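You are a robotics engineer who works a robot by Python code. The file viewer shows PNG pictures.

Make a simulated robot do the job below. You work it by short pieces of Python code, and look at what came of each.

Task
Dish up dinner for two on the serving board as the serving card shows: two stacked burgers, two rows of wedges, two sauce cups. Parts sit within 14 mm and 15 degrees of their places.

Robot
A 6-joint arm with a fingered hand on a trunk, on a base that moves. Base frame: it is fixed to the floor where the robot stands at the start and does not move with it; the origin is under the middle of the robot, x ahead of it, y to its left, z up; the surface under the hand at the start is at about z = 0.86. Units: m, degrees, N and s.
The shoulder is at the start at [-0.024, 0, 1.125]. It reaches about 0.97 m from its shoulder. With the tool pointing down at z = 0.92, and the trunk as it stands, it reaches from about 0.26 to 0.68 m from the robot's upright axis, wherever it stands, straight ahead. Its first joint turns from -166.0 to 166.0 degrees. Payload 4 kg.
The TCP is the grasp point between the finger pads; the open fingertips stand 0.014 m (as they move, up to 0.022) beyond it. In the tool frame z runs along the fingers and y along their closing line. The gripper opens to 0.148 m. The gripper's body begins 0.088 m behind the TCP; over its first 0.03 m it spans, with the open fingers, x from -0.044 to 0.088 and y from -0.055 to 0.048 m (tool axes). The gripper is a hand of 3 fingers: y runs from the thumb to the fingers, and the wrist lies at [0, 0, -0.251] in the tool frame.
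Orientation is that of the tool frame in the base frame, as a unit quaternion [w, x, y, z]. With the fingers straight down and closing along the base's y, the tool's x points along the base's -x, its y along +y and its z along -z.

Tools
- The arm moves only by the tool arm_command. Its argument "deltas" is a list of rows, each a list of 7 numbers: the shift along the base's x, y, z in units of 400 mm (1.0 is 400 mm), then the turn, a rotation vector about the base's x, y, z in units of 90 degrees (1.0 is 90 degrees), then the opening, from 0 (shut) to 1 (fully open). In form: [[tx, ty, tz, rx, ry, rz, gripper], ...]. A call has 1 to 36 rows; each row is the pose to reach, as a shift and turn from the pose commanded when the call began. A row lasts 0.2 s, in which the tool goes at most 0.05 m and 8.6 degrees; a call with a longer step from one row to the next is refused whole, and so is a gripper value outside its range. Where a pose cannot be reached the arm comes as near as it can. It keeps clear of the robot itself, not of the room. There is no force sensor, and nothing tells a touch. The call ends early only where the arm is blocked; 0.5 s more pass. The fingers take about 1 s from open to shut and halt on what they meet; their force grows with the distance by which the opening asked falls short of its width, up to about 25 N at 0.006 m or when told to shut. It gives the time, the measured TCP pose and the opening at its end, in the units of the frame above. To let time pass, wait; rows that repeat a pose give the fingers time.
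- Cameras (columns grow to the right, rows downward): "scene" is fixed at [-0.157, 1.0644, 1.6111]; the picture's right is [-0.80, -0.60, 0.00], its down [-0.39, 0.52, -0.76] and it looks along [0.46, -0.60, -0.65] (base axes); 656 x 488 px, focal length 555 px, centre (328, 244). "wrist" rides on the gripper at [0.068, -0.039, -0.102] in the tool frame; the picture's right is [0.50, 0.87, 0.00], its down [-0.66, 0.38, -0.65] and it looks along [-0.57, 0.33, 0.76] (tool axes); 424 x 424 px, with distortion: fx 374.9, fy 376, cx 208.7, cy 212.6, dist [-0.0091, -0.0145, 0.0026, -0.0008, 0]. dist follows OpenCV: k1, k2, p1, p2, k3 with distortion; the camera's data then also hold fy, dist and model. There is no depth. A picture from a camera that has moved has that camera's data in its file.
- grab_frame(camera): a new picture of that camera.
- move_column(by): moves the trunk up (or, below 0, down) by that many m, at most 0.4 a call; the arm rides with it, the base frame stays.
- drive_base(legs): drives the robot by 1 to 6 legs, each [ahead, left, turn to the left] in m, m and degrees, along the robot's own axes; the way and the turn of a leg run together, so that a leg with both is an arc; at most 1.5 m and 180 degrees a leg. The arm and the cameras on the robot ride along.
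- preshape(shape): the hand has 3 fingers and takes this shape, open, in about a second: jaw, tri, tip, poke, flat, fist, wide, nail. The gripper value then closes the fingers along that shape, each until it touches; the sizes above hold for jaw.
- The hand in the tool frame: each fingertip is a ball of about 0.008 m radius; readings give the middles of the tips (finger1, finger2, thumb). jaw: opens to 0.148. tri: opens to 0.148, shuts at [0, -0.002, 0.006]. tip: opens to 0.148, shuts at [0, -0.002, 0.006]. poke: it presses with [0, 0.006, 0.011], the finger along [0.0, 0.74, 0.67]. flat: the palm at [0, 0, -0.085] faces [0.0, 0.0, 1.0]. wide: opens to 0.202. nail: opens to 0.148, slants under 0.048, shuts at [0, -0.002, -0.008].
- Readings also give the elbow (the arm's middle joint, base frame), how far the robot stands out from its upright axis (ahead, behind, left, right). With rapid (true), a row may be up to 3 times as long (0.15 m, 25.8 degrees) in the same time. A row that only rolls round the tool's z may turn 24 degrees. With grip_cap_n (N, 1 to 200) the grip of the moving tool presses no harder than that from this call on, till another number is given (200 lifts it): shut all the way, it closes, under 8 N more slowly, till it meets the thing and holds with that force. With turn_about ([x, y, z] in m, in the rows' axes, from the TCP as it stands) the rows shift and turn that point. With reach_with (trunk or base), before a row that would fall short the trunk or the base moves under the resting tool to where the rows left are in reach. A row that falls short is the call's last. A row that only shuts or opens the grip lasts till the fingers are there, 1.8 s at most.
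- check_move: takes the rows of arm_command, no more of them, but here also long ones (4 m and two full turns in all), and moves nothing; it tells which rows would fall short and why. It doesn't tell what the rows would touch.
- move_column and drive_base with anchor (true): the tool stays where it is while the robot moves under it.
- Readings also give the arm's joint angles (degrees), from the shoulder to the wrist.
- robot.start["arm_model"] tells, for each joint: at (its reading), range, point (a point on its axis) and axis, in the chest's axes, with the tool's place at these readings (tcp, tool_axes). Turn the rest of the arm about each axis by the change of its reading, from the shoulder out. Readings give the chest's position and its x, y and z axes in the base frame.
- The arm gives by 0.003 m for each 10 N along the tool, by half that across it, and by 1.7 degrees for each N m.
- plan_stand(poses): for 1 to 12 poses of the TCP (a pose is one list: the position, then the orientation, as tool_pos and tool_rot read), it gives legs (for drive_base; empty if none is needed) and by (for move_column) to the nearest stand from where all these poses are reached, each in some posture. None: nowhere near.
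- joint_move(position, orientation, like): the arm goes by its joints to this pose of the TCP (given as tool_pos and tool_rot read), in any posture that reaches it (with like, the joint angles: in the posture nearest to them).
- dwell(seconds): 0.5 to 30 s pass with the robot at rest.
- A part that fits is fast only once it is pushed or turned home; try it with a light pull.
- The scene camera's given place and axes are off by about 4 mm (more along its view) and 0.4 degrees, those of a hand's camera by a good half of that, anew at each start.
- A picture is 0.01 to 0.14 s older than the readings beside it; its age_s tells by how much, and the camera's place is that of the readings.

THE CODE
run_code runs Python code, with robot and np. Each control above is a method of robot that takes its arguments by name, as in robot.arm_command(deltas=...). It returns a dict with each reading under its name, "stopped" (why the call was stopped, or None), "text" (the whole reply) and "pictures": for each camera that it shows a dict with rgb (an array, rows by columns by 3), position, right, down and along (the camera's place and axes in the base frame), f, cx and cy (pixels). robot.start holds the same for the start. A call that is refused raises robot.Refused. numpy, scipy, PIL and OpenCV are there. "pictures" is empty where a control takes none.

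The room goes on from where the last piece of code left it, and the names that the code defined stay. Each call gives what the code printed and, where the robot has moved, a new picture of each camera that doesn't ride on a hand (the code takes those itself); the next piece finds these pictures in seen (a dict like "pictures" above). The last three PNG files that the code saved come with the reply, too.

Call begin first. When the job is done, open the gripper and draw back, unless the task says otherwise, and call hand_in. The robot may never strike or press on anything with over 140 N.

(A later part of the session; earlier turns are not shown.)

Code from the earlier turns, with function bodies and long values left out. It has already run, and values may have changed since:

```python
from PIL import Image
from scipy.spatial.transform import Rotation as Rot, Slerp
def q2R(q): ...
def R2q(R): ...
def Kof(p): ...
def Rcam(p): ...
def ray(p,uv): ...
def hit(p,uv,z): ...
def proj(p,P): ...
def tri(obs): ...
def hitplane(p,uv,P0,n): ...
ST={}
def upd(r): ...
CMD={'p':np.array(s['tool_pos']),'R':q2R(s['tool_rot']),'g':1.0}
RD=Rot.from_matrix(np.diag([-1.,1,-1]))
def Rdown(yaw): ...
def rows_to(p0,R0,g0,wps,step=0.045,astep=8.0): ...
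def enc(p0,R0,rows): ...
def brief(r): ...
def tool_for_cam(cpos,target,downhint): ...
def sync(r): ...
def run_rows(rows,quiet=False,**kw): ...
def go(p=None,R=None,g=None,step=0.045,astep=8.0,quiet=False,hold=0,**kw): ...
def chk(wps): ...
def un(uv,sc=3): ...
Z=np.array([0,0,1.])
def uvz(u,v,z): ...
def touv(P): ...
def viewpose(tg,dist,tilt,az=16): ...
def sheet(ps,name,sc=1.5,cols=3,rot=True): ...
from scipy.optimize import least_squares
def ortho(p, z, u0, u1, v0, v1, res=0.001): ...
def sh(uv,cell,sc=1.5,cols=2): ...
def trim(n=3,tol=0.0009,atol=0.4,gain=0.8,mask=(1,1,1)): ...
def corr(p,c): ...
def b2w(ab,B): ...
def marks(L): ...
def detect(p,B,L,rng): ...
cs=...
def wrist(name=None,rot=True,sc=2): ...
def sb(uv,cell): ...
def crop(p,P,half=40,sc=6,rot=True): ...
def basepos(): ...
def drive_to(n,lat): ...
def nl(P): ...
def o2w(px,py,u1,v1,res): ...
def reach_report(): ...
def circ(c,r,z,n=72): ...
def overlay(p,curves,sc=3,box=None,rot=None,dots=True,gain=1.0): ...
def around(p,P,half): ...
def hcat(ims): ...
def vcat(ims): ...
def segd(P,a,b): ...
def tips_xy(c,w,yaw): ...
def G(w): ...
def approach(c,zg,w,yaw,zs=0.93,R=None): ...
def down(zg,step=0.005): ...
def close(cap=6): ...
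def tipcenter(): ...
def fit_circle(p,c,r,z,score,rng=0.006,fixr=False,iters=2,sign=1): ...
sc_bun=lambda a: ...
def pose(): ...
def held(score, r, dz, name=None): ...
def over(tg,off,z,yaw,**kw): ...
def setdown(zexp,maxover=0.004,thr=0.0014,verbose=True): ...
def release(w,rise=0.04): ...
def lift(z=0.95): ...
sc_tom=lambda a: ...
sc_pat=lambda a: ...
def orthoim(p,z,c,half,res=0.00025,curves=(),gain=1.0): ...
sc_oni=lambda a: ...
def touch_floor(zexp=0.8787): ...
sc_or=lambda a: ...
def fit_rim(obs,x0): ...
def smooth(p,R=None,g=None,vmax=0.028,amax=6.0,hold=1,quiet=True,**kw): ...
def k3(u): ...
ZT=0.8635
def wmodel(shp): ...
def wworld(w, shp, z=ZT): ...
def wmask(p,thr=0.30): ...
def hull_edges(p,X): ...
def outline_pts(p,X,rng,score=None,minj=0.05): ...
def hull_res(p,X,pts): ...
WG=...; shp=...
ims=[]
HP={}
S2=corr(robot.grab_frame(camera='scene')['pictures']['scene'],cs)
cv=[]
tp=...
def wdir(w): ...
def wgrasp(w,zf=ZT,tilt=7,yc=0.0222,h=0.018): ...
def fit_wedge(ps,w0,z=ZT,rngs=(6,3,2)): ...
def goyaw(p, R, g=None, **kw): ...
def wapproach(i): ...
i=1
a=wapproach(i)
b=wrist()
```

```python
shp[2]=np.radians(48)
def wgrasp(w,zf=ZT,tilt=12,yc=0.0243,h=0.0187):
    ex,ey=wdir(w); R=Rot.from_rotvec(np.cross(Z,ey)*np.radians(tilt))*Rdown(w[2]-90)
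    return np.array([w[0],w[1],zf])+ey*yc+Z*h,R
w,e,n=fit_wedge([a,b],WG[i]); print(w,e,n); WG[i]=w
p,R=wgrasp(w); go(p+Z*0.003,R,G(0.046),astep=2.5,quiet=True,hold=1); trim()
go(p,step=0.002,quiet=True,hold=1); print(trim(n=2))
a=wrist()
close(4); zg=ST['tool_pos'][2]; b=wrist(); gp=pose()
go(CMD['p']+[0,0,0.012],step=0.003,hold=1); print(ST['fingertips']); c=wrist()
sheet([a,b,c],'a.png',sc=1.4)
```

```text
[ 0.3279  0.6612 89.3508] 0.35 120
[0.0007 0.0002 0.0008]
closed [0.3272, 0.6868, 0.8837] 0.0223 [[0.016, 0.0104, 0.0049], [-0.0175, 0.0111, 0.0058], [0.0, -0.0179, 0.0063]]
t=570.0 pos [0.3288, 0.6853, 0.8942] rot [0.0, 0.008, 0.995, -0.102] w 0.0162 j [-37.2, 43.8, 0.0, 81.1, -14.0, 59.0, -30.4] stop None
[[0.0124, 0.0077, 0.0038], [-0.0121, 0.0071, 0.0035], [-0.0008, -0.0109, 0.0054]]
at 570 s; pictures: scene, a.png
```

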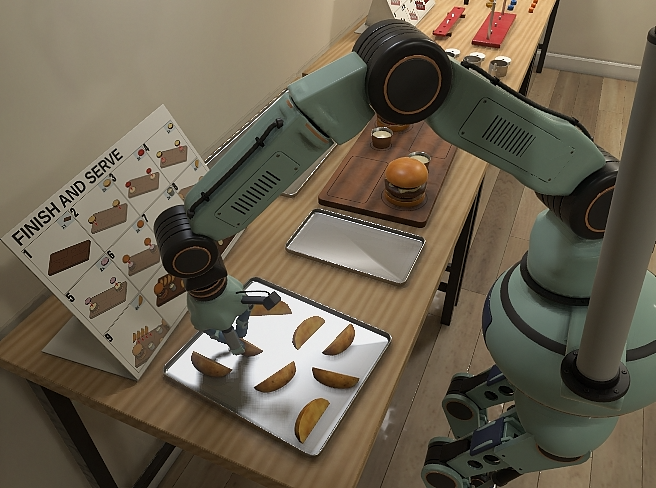

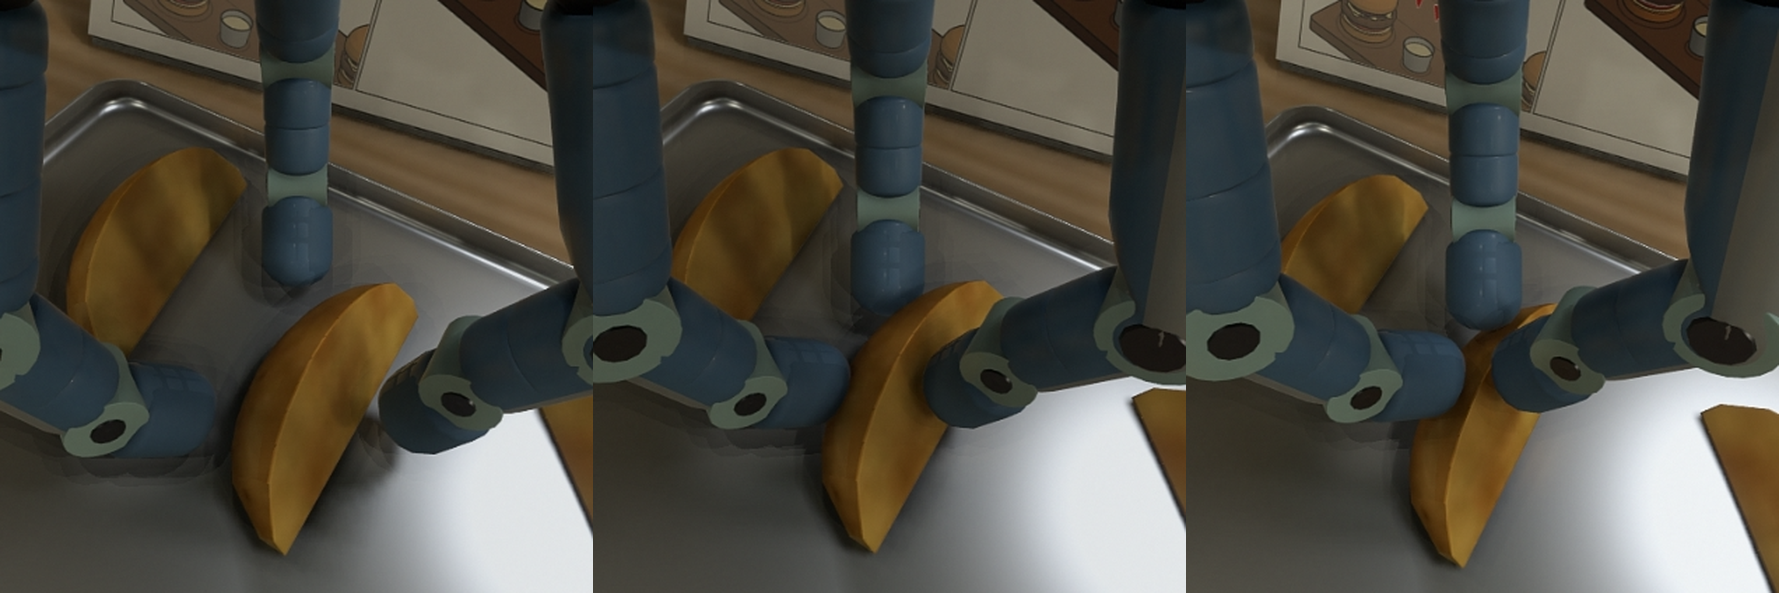

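```python
go(CMD['p']+[0,0,0.012],quiet=True); go(g=G(0.06),quiet=True)
go([0.30,0.64,0.97],Rdown(0),quiet=True,hold=1)
r=robot.preshape(shape='nail'); upd(r); CMD['g']=1
ims=[];sims=[]
for w in (0.047,0.028):
    go(g=G(w),quiet=True,hold=1,grip_cap_n=5); p=wrist(); HP[('n',w)]=(p,pose(),np.array(ST['fingertips'])); ims.append(p); print(ST['grip_width'],ST['fingertips'])
    S2=corr(robot.grab_frame(camera='scene')['pictures']['scene'],cs); tp,R=pose()
    cv=[np.array([tp+np.array([np.cos(np.radians(30)),np.sin(np.radians(30)),0])*r+Z*z for r in (0,0.01,0.02,0.03,0.04,0.05,0.06,0.07) for z in np.arange(0,0.07,0.01)])]
    sims.append(overlay(S2,cv,sc=8,box=around(S2,tp+Z*0.02,50),gain=1.4))
sheet(ims,'a.png',sc=2); hcat(sims).save('b.png')
```

```text
0.0474 [[0.0258, 0.0157, -0.0075], [-0.0274, 0.0162, -0.0079], [0.0003, -0.0328, -0.0072]]
0.0265 [[0.0185, 0.0099, -0.0095], [-0.0175, 0.0102, -0.009], [-0.0005, -0.0207, -0.0087]]
at 577 s; pictures: scene, a.png, b.png
```

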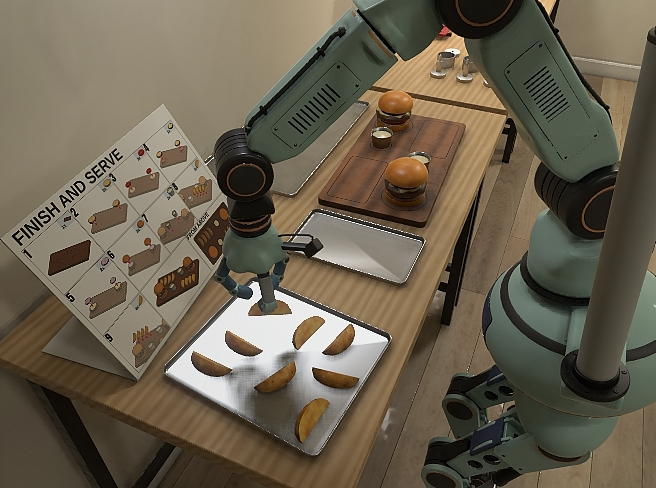

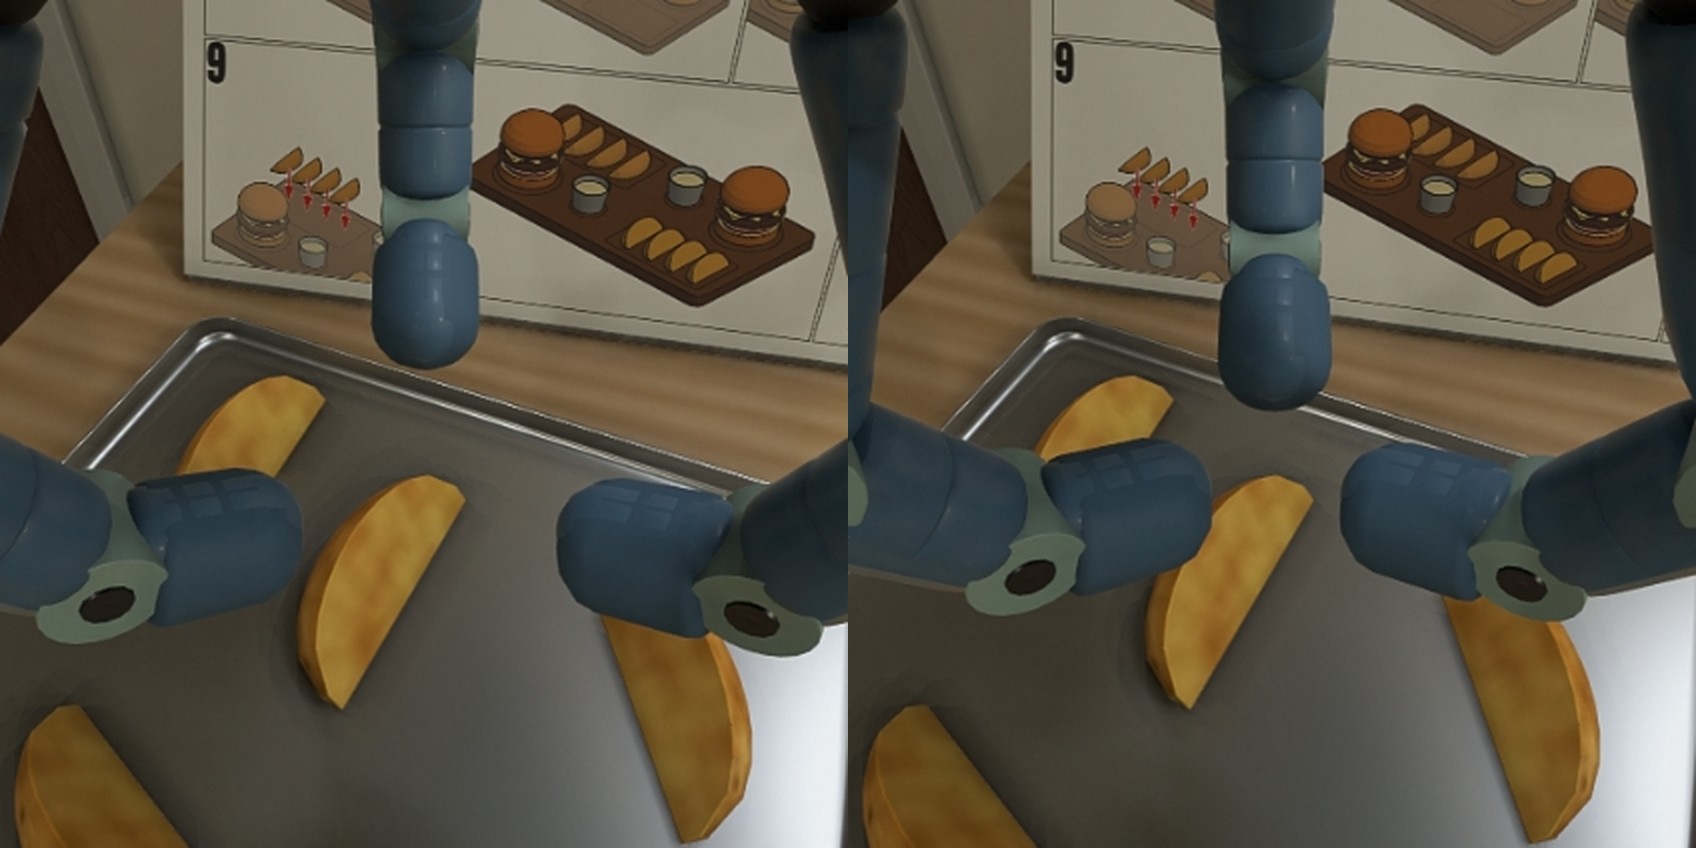

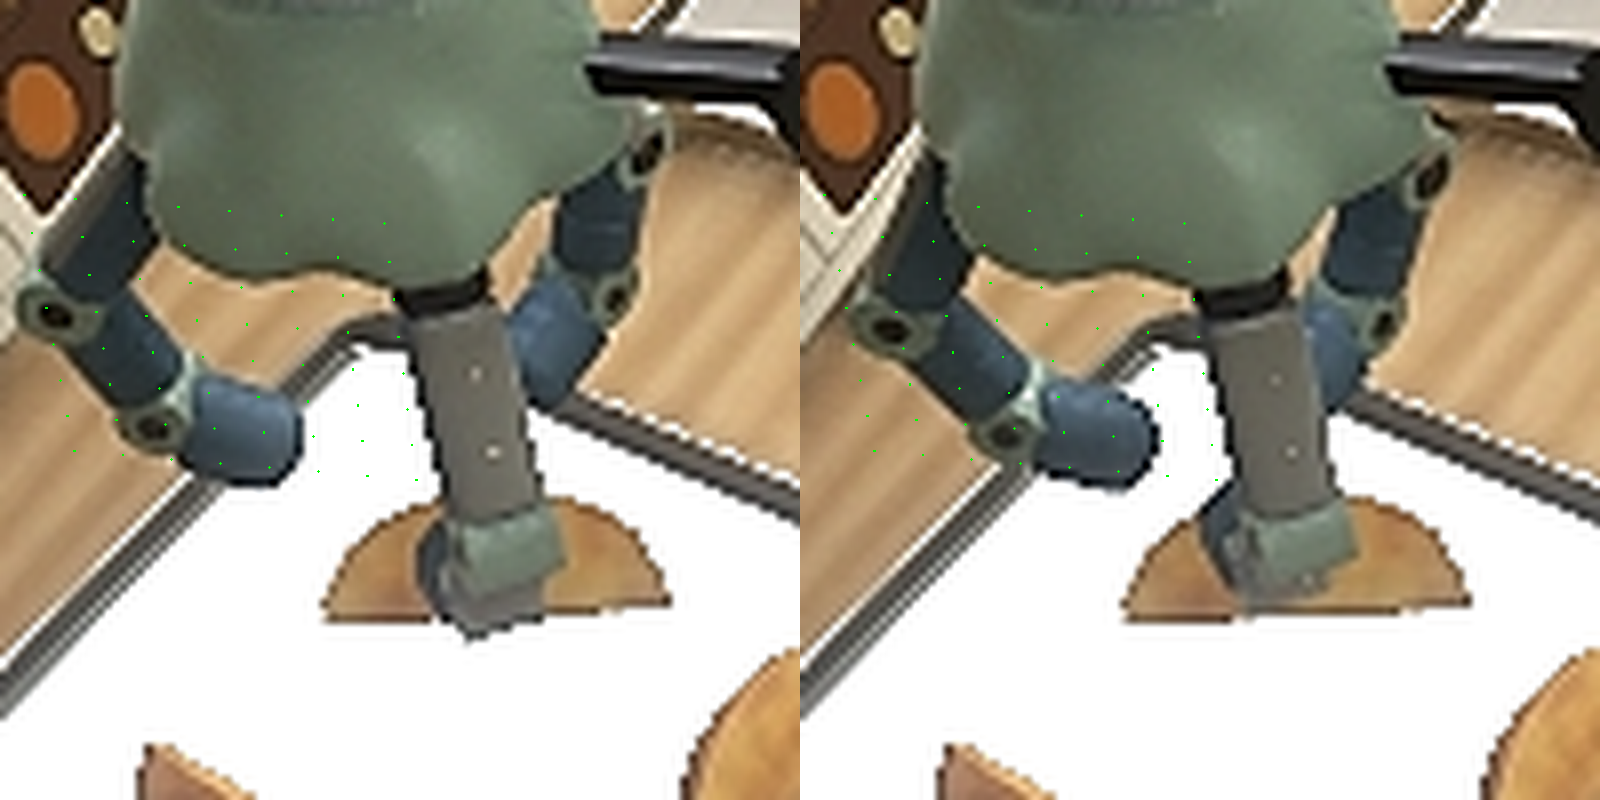

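```python
w,e,n=fit_wedge([HP[('n',0.047)][0]],WG[i]); print(w,e,n); WG[i]=w
p,R=wgrasp(w,tilt=0,yc=0.020,h=0.0)
go(p+Z*0.045,R,G(0.047),quiet=True,hold=1); trim()
go(p+Z*0.012,step=0.008,quiet=True,hold=1); trim()
a=wrist()
log=[]
for k in range(14):
    go(CMD['p']-[0,0,0.001],quiet=True,hold=1); lag=ST['tool_pos'][2]-CMD['p'][2]; log.append((round(float(CMD['p'][2]),4),ST['tool_pos'][2],ST['grip_width']))
    if lag>0.0025: break
print(log,ST['fingertips'],ST['tool_rot'])
b=wrist()
hcat([overlay(a,[wworld(WG[i],shp)],sc=2),overlay(b,[wworld(WG[i],shp)],sc=2)]).save('a.png')
```

```text
[ 0.3275  0.6637 92.4793] 0.41 60
[(0.8745, 0.873, 0.0476), (0.8735, 0.8747, 0.0476), (0.8725, 0.871, 0.0476), (0.8715, 0.871, 0.0476), (0.8705, 0.8705, 0.0476), (0.8695, 0.8699, 0.0476), (0.8685, 0.8684, 0.0476), (0.8675, 0.8684, 0.0476), (0.8665, 0.8688, 0.0476), (0.8655, 0.8652, 0.0476), (0.8645, 0.864, 0.0476), (0.8635, 0.8636, 0.0478), (0.8625, 0.8632, 0.0481), (0.8615, 0.8634, 0.0482)] [[0.0275, 0.0149, -0.0094], [-0.0277, 0.0149, -0.009], [0.0003, -0.0307, -0.009]] [0.001, -0.02, 1.0, 0.004]
at 589 s; pictures: scene, a.png
```

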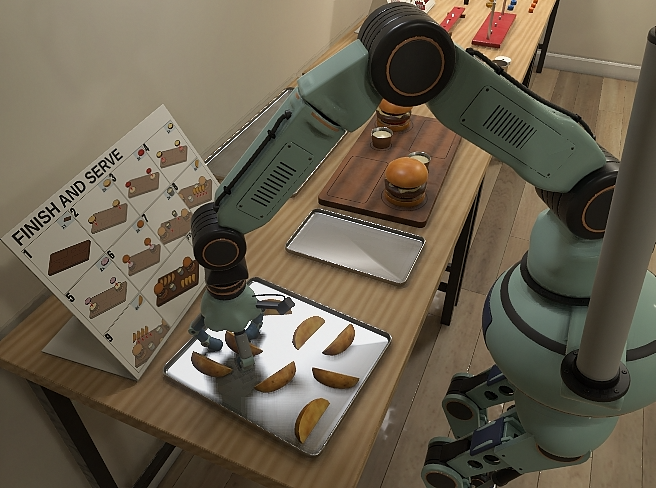

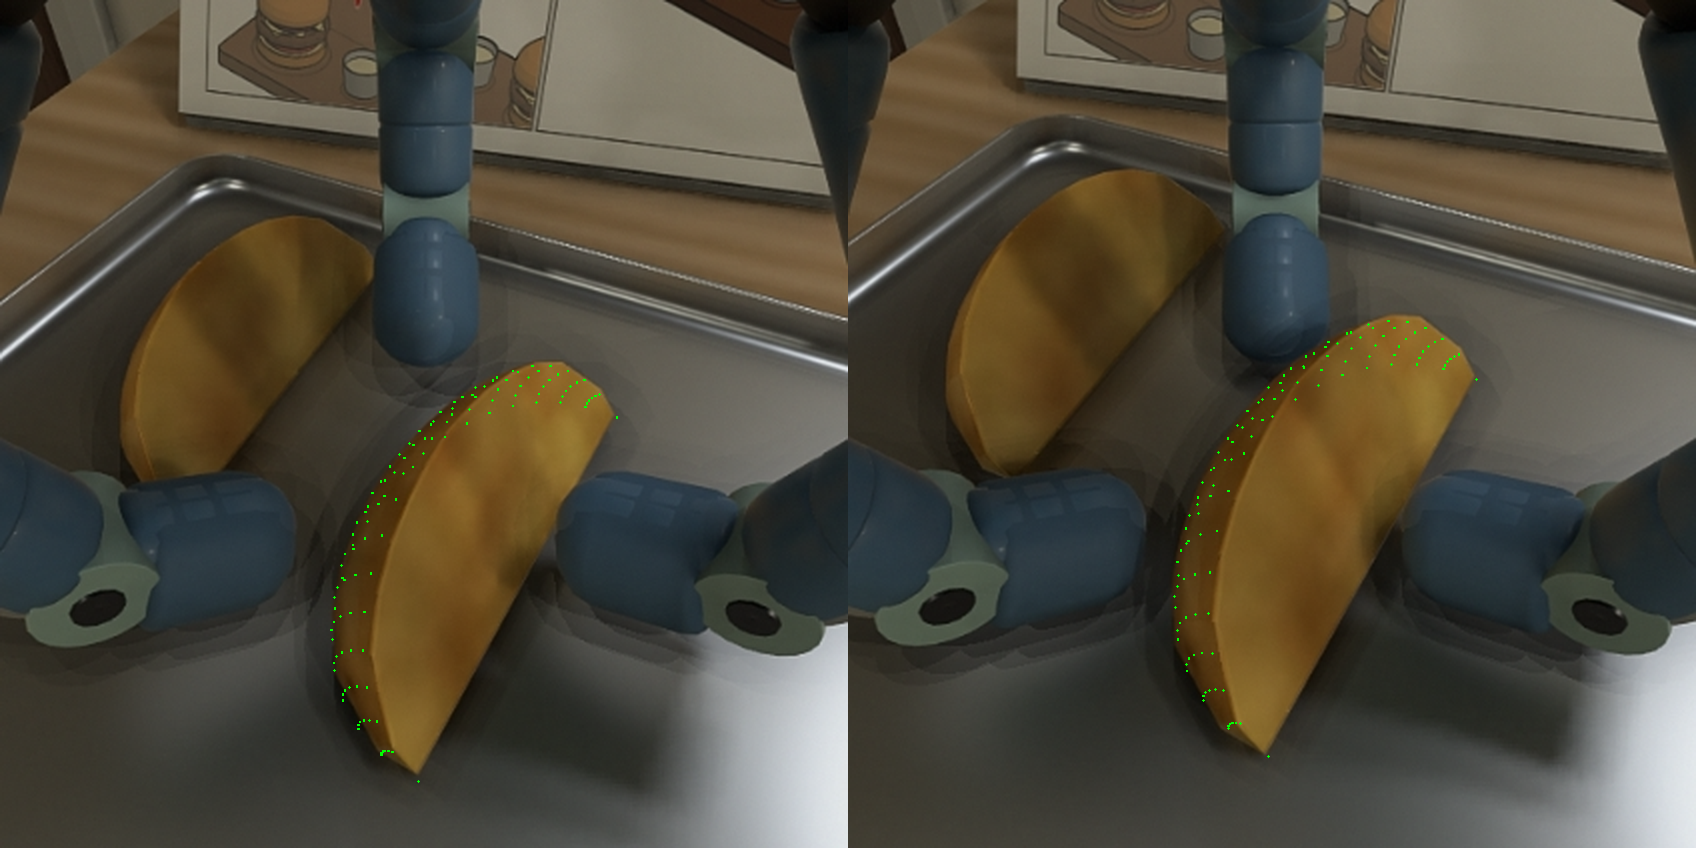

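```python
go(CMD['p']+[0,0,0.001],quiet=True)
close(5); zg=ST['tool_pos'][2]; b=wrist(); gp=pose()
go(CMD['p']+[0,0,0.016],step=0.008,hold=1); print(ST['fingertips']); c=wrist()
sheet([b,c],'a.png',sc=2)
```

```text
closed [0.3268, 0.6853, 0.8632] 0.0343 [[0.0205, 0.0132, -0.0086], [-0.0208, 0.0131, -0.0085], [-0.0001, -0.0255, -0.0088]]
t=592.1 pos [0.327, 0.6842, 0.8788] rot [-0.001, -0.02, 1.0, 0.001] w 0.0185 j [-33.8, 39.4, 0.0, 91.7, -6.1, 42.6, -41.1] stop None
[[0.0142, 0.0078, -0.0079], [-0.014, 0.0077, -0.0081], [0.0003, -0.0169, -0.0077]]
at 592 s; pictures: scene, a.png
```

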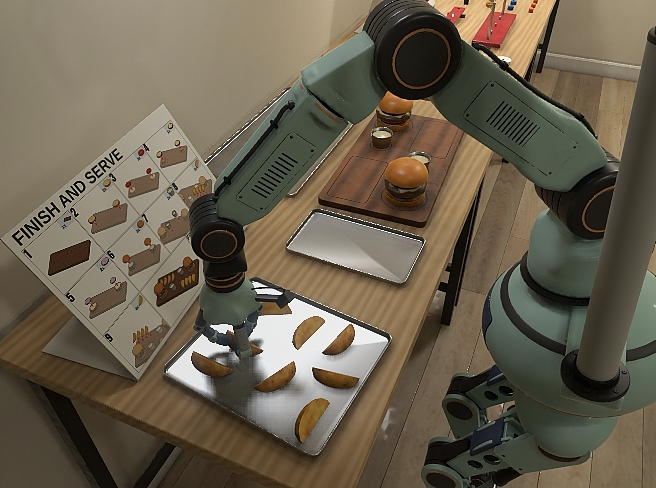

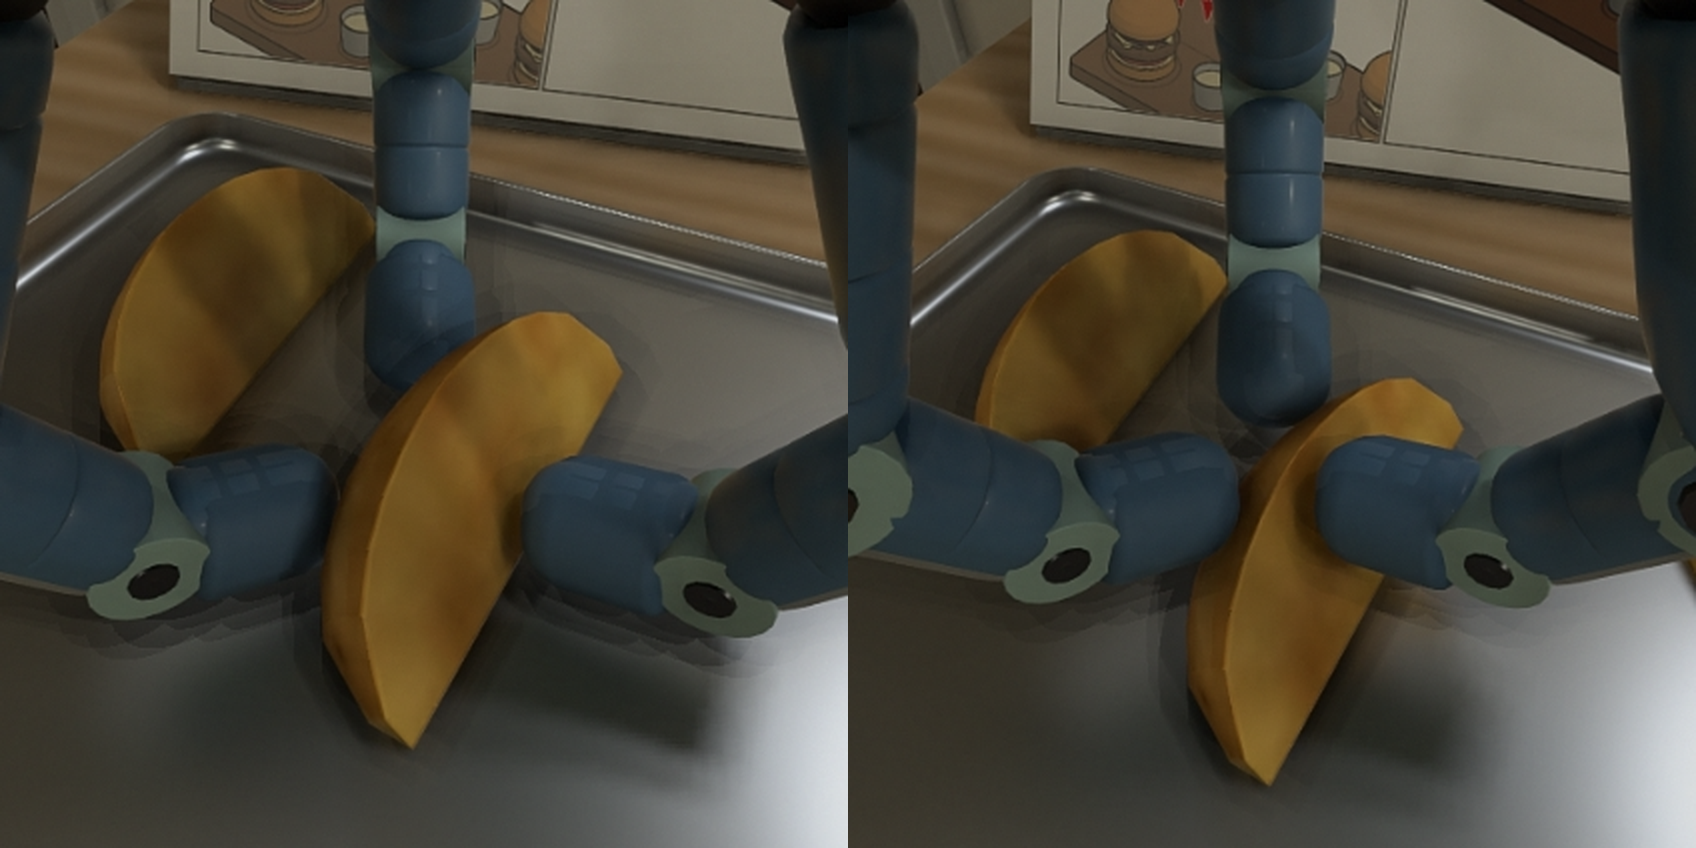

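```python
go(CMD['p']+[0,0,0.02],quiet=True); go(CMD['p']+[0,0,0.04],quiet=True,hold=1)
r=robot.preshape(shape='jaw'); upd(r); CMD['g']=1
p0=HP[('n',0.047)][0]
w=np.array([0.3275,0.6637,92.48]); ex,ey=wdir(w); th=np.radians(48); fn=-ey*np.sin(th)+Z*np.cos(th); fd=ey*np.cos(th)+Z*np.sin(th); O=np.r_[w[:2],ZT]
w2,e,n=fit_wedge([b],w); print(w2,e); ex,ey=wdir(w2); fn=-ey*np.sin(th)+Z*np.cos(th); fd=ey*np.cos(th)+Z*np.sin(th); O=np.r_[w2[:2],ZT]
for u in [(413,748),(371,718),(362,616),(369,545),(395,457),(435,392),(490,338),(535,313),(570,313),(610,345),(621,372)]:
    X=hitplane(b,un(u,2),O,fn)-O; print(u,round(X@ex*1000,1),round(X@fd*1000,1))
Image.fromarray(b['rgb'][::-1,::-1]).crop((140,130,340,400)).resize((1000,1350),Image.LANCZOS).point(lambda v:min(255,v*1.5)).save('b.png')
go([0.30,0.64,0.97],Rdown(0),G(0.096),quiet=True,hold=1); p=wrist('a.png'); HP[0.096]=(p,pose(),np.array(ST['fingertips'])); print(ST['fingertips'])
S2=corr(robot.grab_frame(camera='scene')['pictures']['scene'],cs); tp,R=pose()
cv=[np.array([tp+np.array([np.cos(np.radians(30)),np.sin(np.radians(30)),0])*r+Z*z for r in (0.04,0.05,0.06,0.07,0.08) for z in np.arange(-0.01,0.1,0.01)])]
overlay(S2,cv,sc=8,box=around(S2,tp+Z*0.03,60),gain=1.4).save('c.png')
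```

```text
[ 0.3288  0.6645 92.7431] 0.54
(413, 748) -39.2 0.2
(371, 718) -40.2 8.3
(362, 616) -31.8 17.6
(369, 545) -24.3 22.7
(395, 457) -12.4 27.3
(435, 392) 0.3 28.5
(490, 338) 16.0 26.6
(535, 313) 28.3 22.7
(570, 313) 36.2 16.9
(610, 345) 40.9 5.8
(621, 372) 39.3 0.5
[[0.0503, 0.0285, 0.0049], [-0.0501, 0.0289, 0.0054], [0.0003, -0.06, 0.006]]
at 596 s; pictures: scene, b.png, a.png, c.png
```

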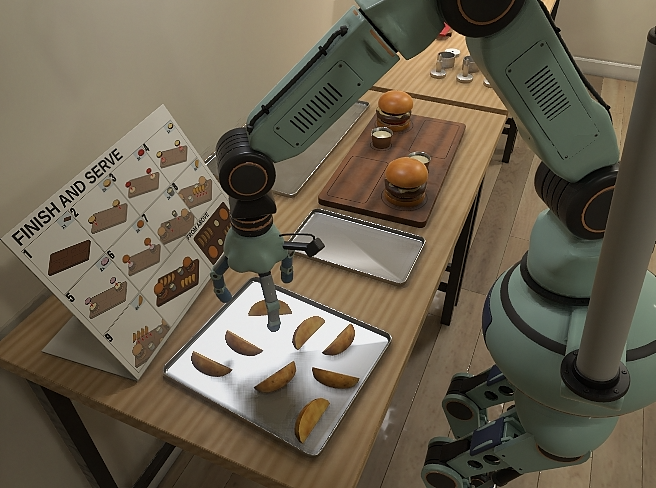

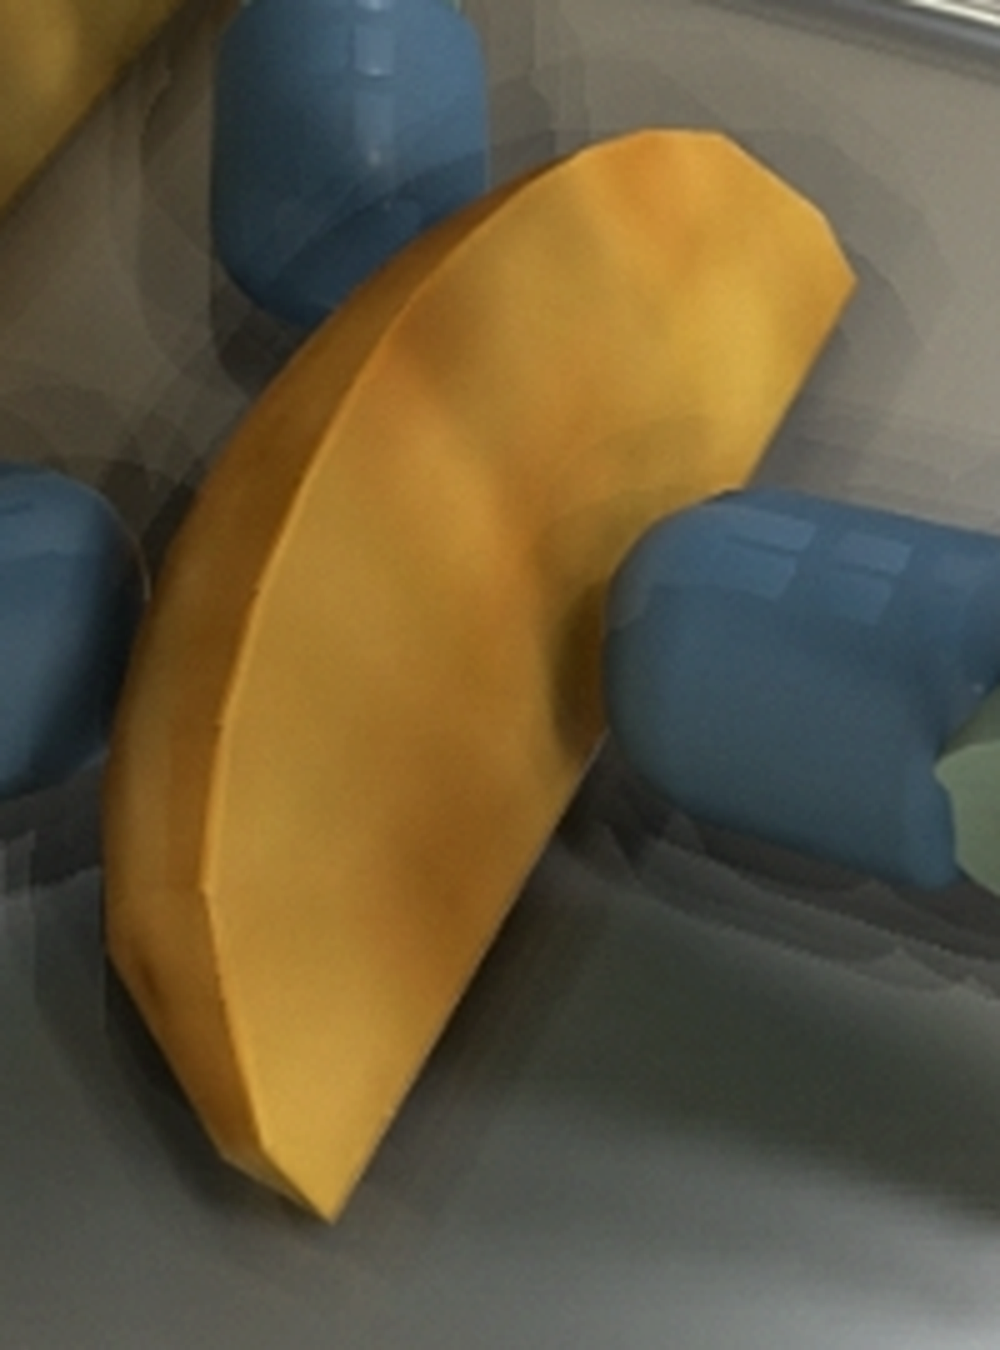

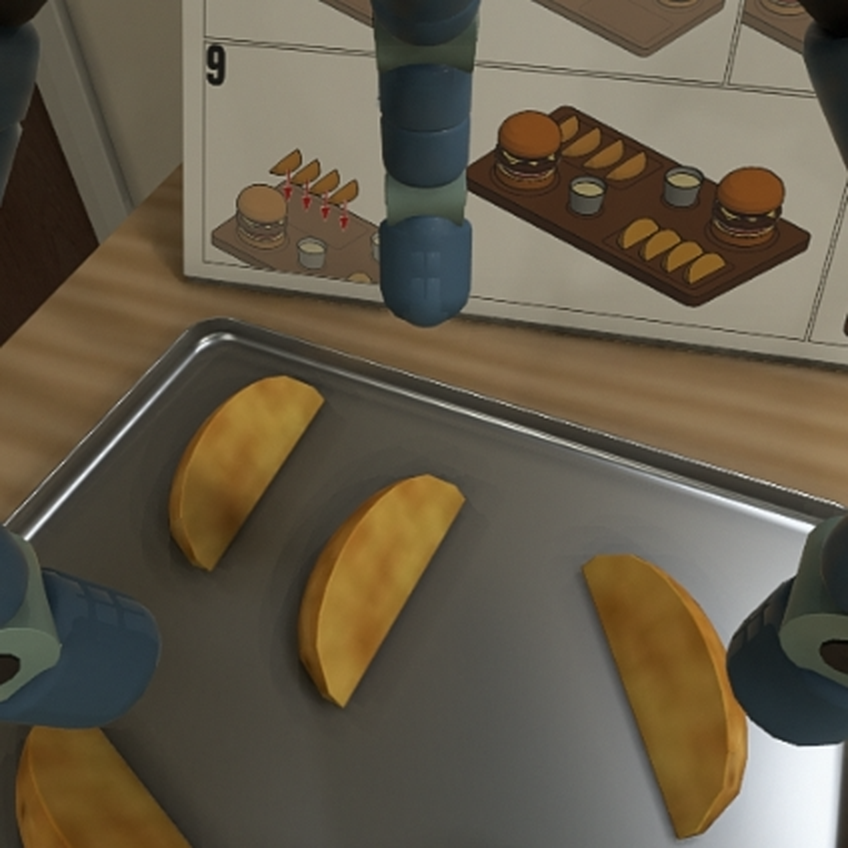

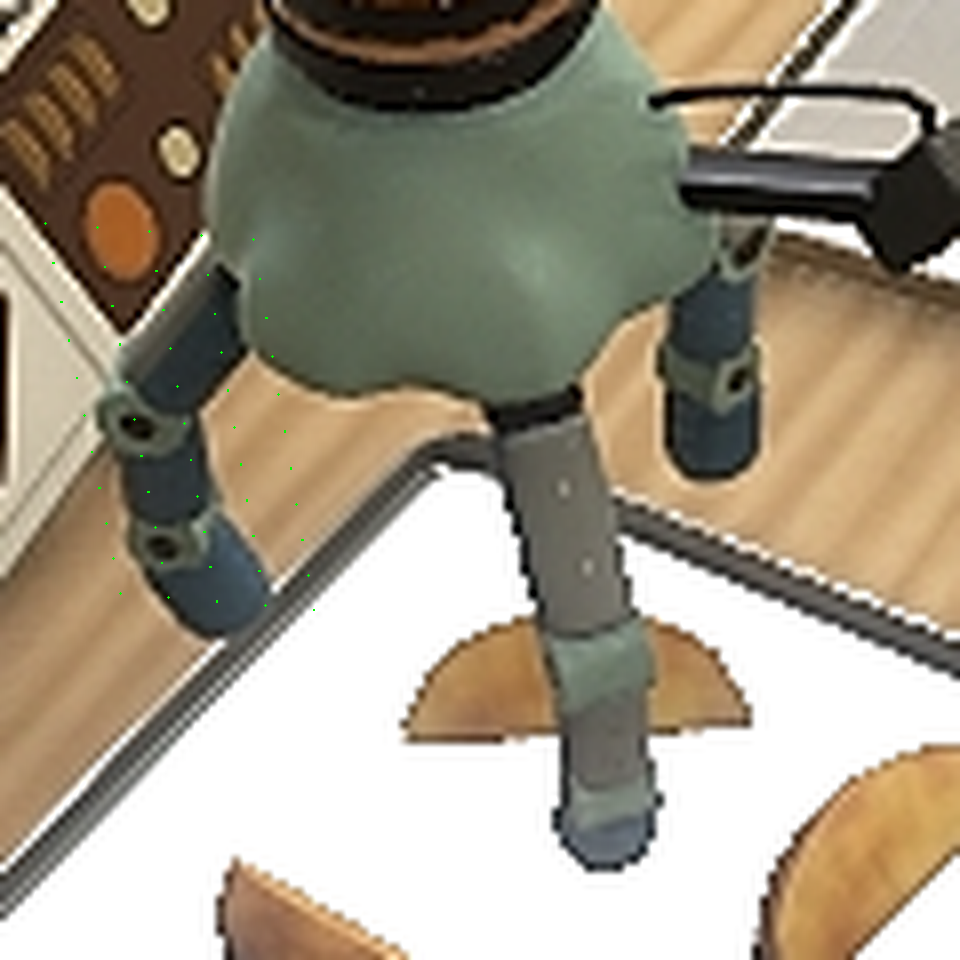

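```python
w,e,n=fit_wedge([HP[0.096][0]],[0.3288,0.6645,92.7]); print(w,e,n); WG[i]=w
def egrasp(w,zb=0.8725,tilt=20,y0=0.005,r=0.054,side=1):
    # side=1: thumb on the thin edge's side; -1: on the skin's side
    ex,ey=wdir(w); R=Rot.from_rotvec(np.cross(Z,ey*side)*np.radians(tilt))*Rdown(w[2]-90*side)
    m=np.array([w[0],w[1],zb])+ey*y0
    return m-R.apply([0,0.5*r,0.006]),R
p,R=egrasp(w); print(chk([(p+Z*0.05,R),(p,R)]))
go(p+Z*0.05,R,G(0.104),quiet=True,hold=1); trim()
a=wrist(); w,e,n=fit_wedge([a],w); print(w,e,n); WG[i]=w=(w+WG[i])/2
p,R=egrasp(w)
go(p+Z*0.02,R,quiet=True,step=0.01,hold=1); trim()
go(p+Z*0.005,quiet=True,step=0.005,hold=1); print(trim())
def tipsw():
    tp,R=pose(); return tp+R.apply(np.array(ST['fingertips']))
def tipsl(w,z=ZT):
    ex,ey=wdir(w); T=tipsw()-np.r_[w[:2],z]; return np.round(np.c_[T@ex,T@ey,T[:,2]]*1000,1).tolist()
print(tipsl(w)); b=wrist()
hcat([overlay(a,[wworld(w,shp)],sc=2),overlay(b,[wworld(w,shp)],sc=2)]).save('a.png')
```

```text
[ 0.3272  0.6619 92.6072] 0.35 60
every row is in reach
[ 0.3279  0.6614 92.4843] 0.18 56
[ 0.0005  0.     -0.0004]
[[-51.3, 8.1, 12.4], [52.7, 8.6, 12.9], [0.1, -76.8, 43.2]]
at 602 s; pictures: scene, a.png
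```

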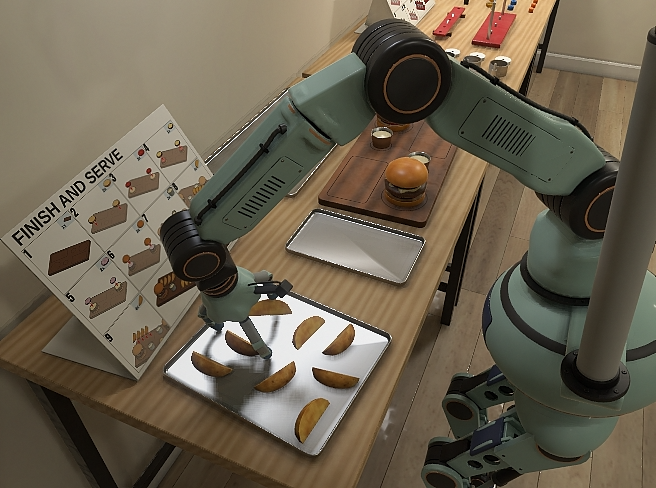

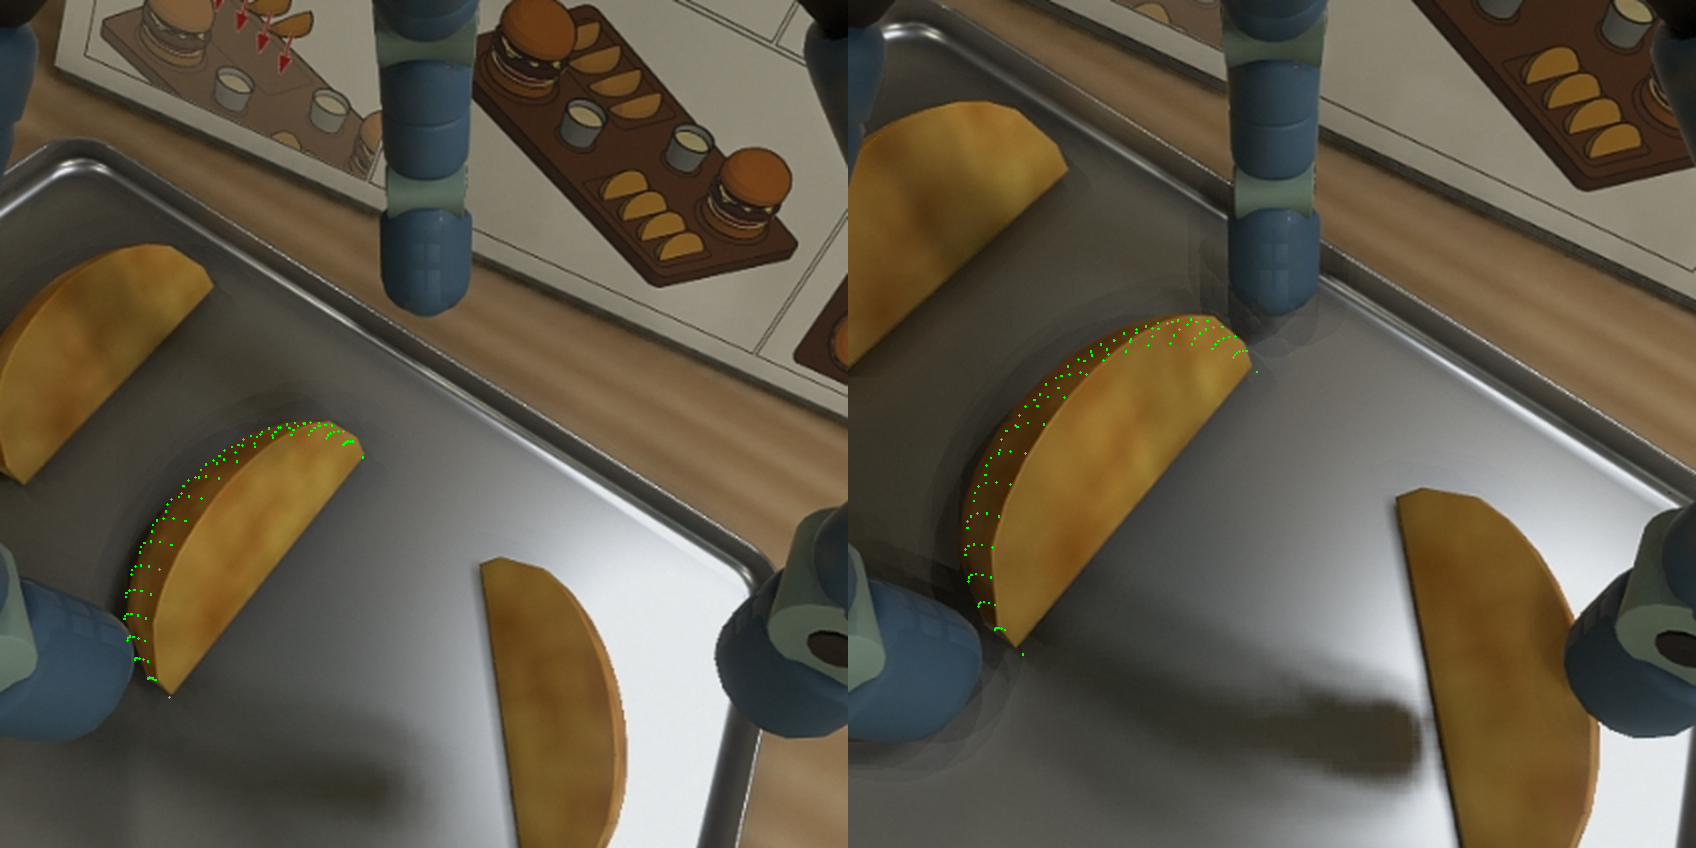

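```python
for z in (0.8635,0.8645,0.8655):
    print(z,fit_wedge([a],w,z),fit_wedge([b],w,z))
w,e,n=fit_wedge([b],w,0.8645); WG[i]=w
p,R=egrasp(w); go(p+Z*0.004,R,G(0.099),quiet=True,hold=1); trim()
log=[]
for k in range(7):
    go(CMD['p']-[0,0,0.001],quiet=True,hold=1); lag=ST['tool_pos'][2]-CMD['p'][2]; log.append((round(lag,4),tipsl(w)[:2]))
    if lag>0.0018: break
print(*log,sep='\n')
go(g=G(0.080),quiet=True,hold=2,grip_cap_n=4); print(ST['grip_width'],tipsl(w)); b=wrist()
go(CMD['p']+[0,0,0.012],step=0.003,hold=1); print(tipsl(w)); c=wrist()
sheet([b,c],'a.png',sc=2)
```

```text
0.8635 (array([ 0.3278,  0.6614, 92.5045]), 0.2, 56) (array([ 0.3276,  0.6631, 92.6949]), 0.33, 60)
0.8645 (array([ 0.3276,  0.6612, 92.4339]), 0.27, 56) (array([ 0.3273,  0.6628, 92.6343]), 0.43, 60)
0.8655 (array([ 0.3273,  0.6611, 92.4598]), 0.36, 56) (array([ 0.3271,  0.6625, 92.5868]), 0.56, 60)
(np.float64(0.0007), [[-49.4, 6.0, 11.7], [49.4, 5.8, 13.2]])
(np.float64(0.0008), [[-47.6, 6.4, 10.8], [51.2, 6.2, 12.3]])
(np.float64(0.0019), [[-48.8, 7.3, 11.0], [50.0, 7.0, 12.3]])
0.0809 [[-41.0, 3.0, 13.2], [43.6, 2.9, 12.8], [0.4, -65.1, 38.6]]
t=607.5 pos [0.3284, 0.6451, 0.8998] rot [0.005, -0.021, 0.985, -0.172] w 0.0801 j [-37.1, 43.2, 0.0, 82.9, -19.7, 64.3, -30.7] stop None
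[[-40.2, 2.9, 22.0], [40.7, 1.5, 22.6], [-0.1, -65.1, 47.7]]
at 608 s; pictures: scene, a.png
```

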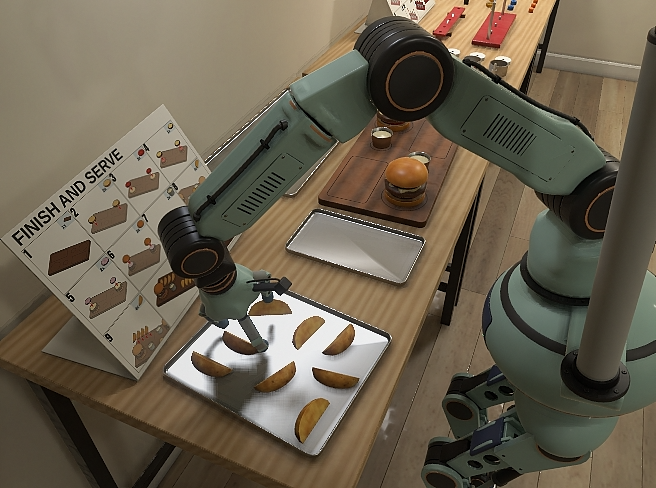

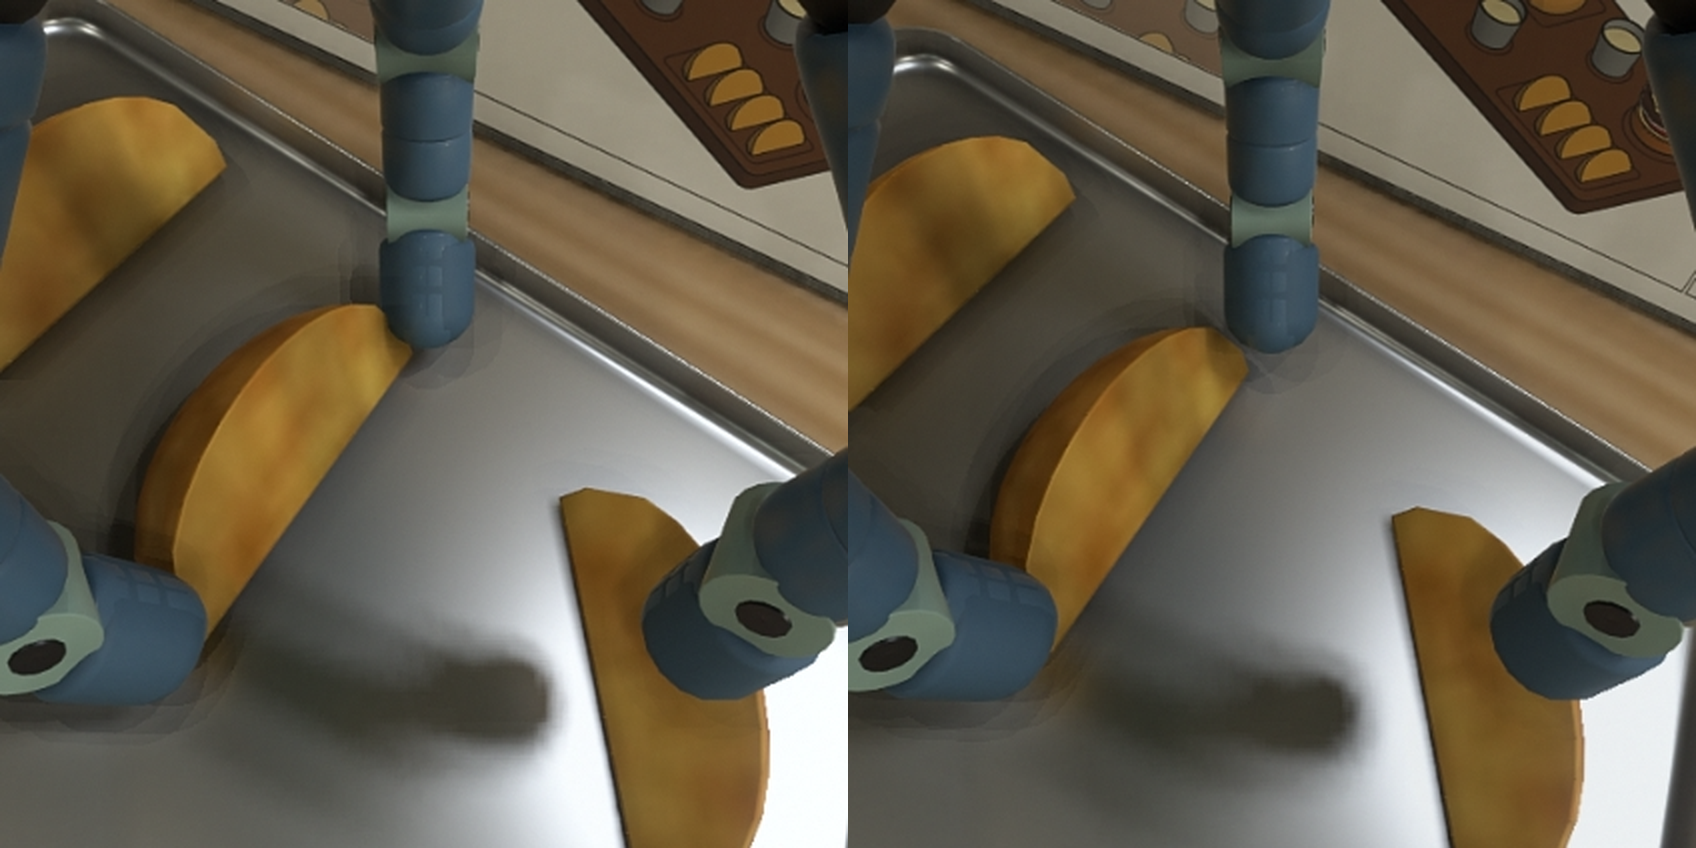

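```python
go(CMD['p']+[0,0,0.012],g=G(0.104),quiet=True,hold=2); trim()
a=wrist(); w,e,n=fit_wedge([a],w+[0,0.004,0],ZT); print(w,e,n); WG[i]=w
def press(w,zt=9.0,maxlag=0.003,n=12,idx=(0,1)):
    for k in range(n):
        go(CMD['p']-[0,0,0.001],quiet=True,hold=1); lag=ST['tool_pos'][2]-CMD['p'][2]
        if lag>maxlag: break
    print('press',k,round(lag,4),tipsl(w))
p,R=egrasp(w,tilt=18,y0=0.0055); go(p+Z*0.012,R,quiet=True,hold=1,step=0.01); trim()
go(p+Z*0.004,R,G(0.099),quiet=True,hold=1,step=0.004); trim()
b0=wrist(); w2,e,n=fit_wedge([b0],w,ZT); print(w2,e,n); WG[i]=w=w2
p,R=egrasp(w,tilt=18,y0=0.0055); go(p+Z*0.003,R,quiet=True,hold=1); trim(); print(tipsl(w))
press(w)
b1=wrist()
go(g=G(0.084),quiet=True,hold=2,grip_cap_n=4); print(ST['grip_width'],tipsl(w)); b=wrist()
go(CMD['p']+[0,0,0.014],step=0.003,hold=1); print(tipsl(w)); c=wrist()
sheet([b1,b,c],'a.png',sc=1.4)
```

```text
[ 0.3316  0.663  96.6727] 0.38 60
[ 0.332   0.664  96.8759] 0.51 57
[[-51.7, 7.4, 11.1], [49.2, 7.4, 11.5], [0.1, -75.8, 38.9]]
press 5 0.0034 [[-50.6, 7.3, 8.9], [49.9, 6.8, 9.2], [-0.5, -76.6, 35.6]]
0.0846 [[-45.5, 3.2, 10.1], [44.5, 3.3, 9.9], [-1.0, -67.5, 32.3]]
t=623.6 pos [0.3321, 0.6456, 0.8968] rot [0.009, -0.059, 0.986, -0.154] w 0.0839 j [-36.7, 42.3, 0.0, 84.9, -20.1, 60.8, -34.9] stop None
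[[-46.0, 4.3, 20.5], [41.2, 3.4, 20.3], [-2.4, -67.7, 42.4]]
at 624 s; pictures: scene, a.png
```

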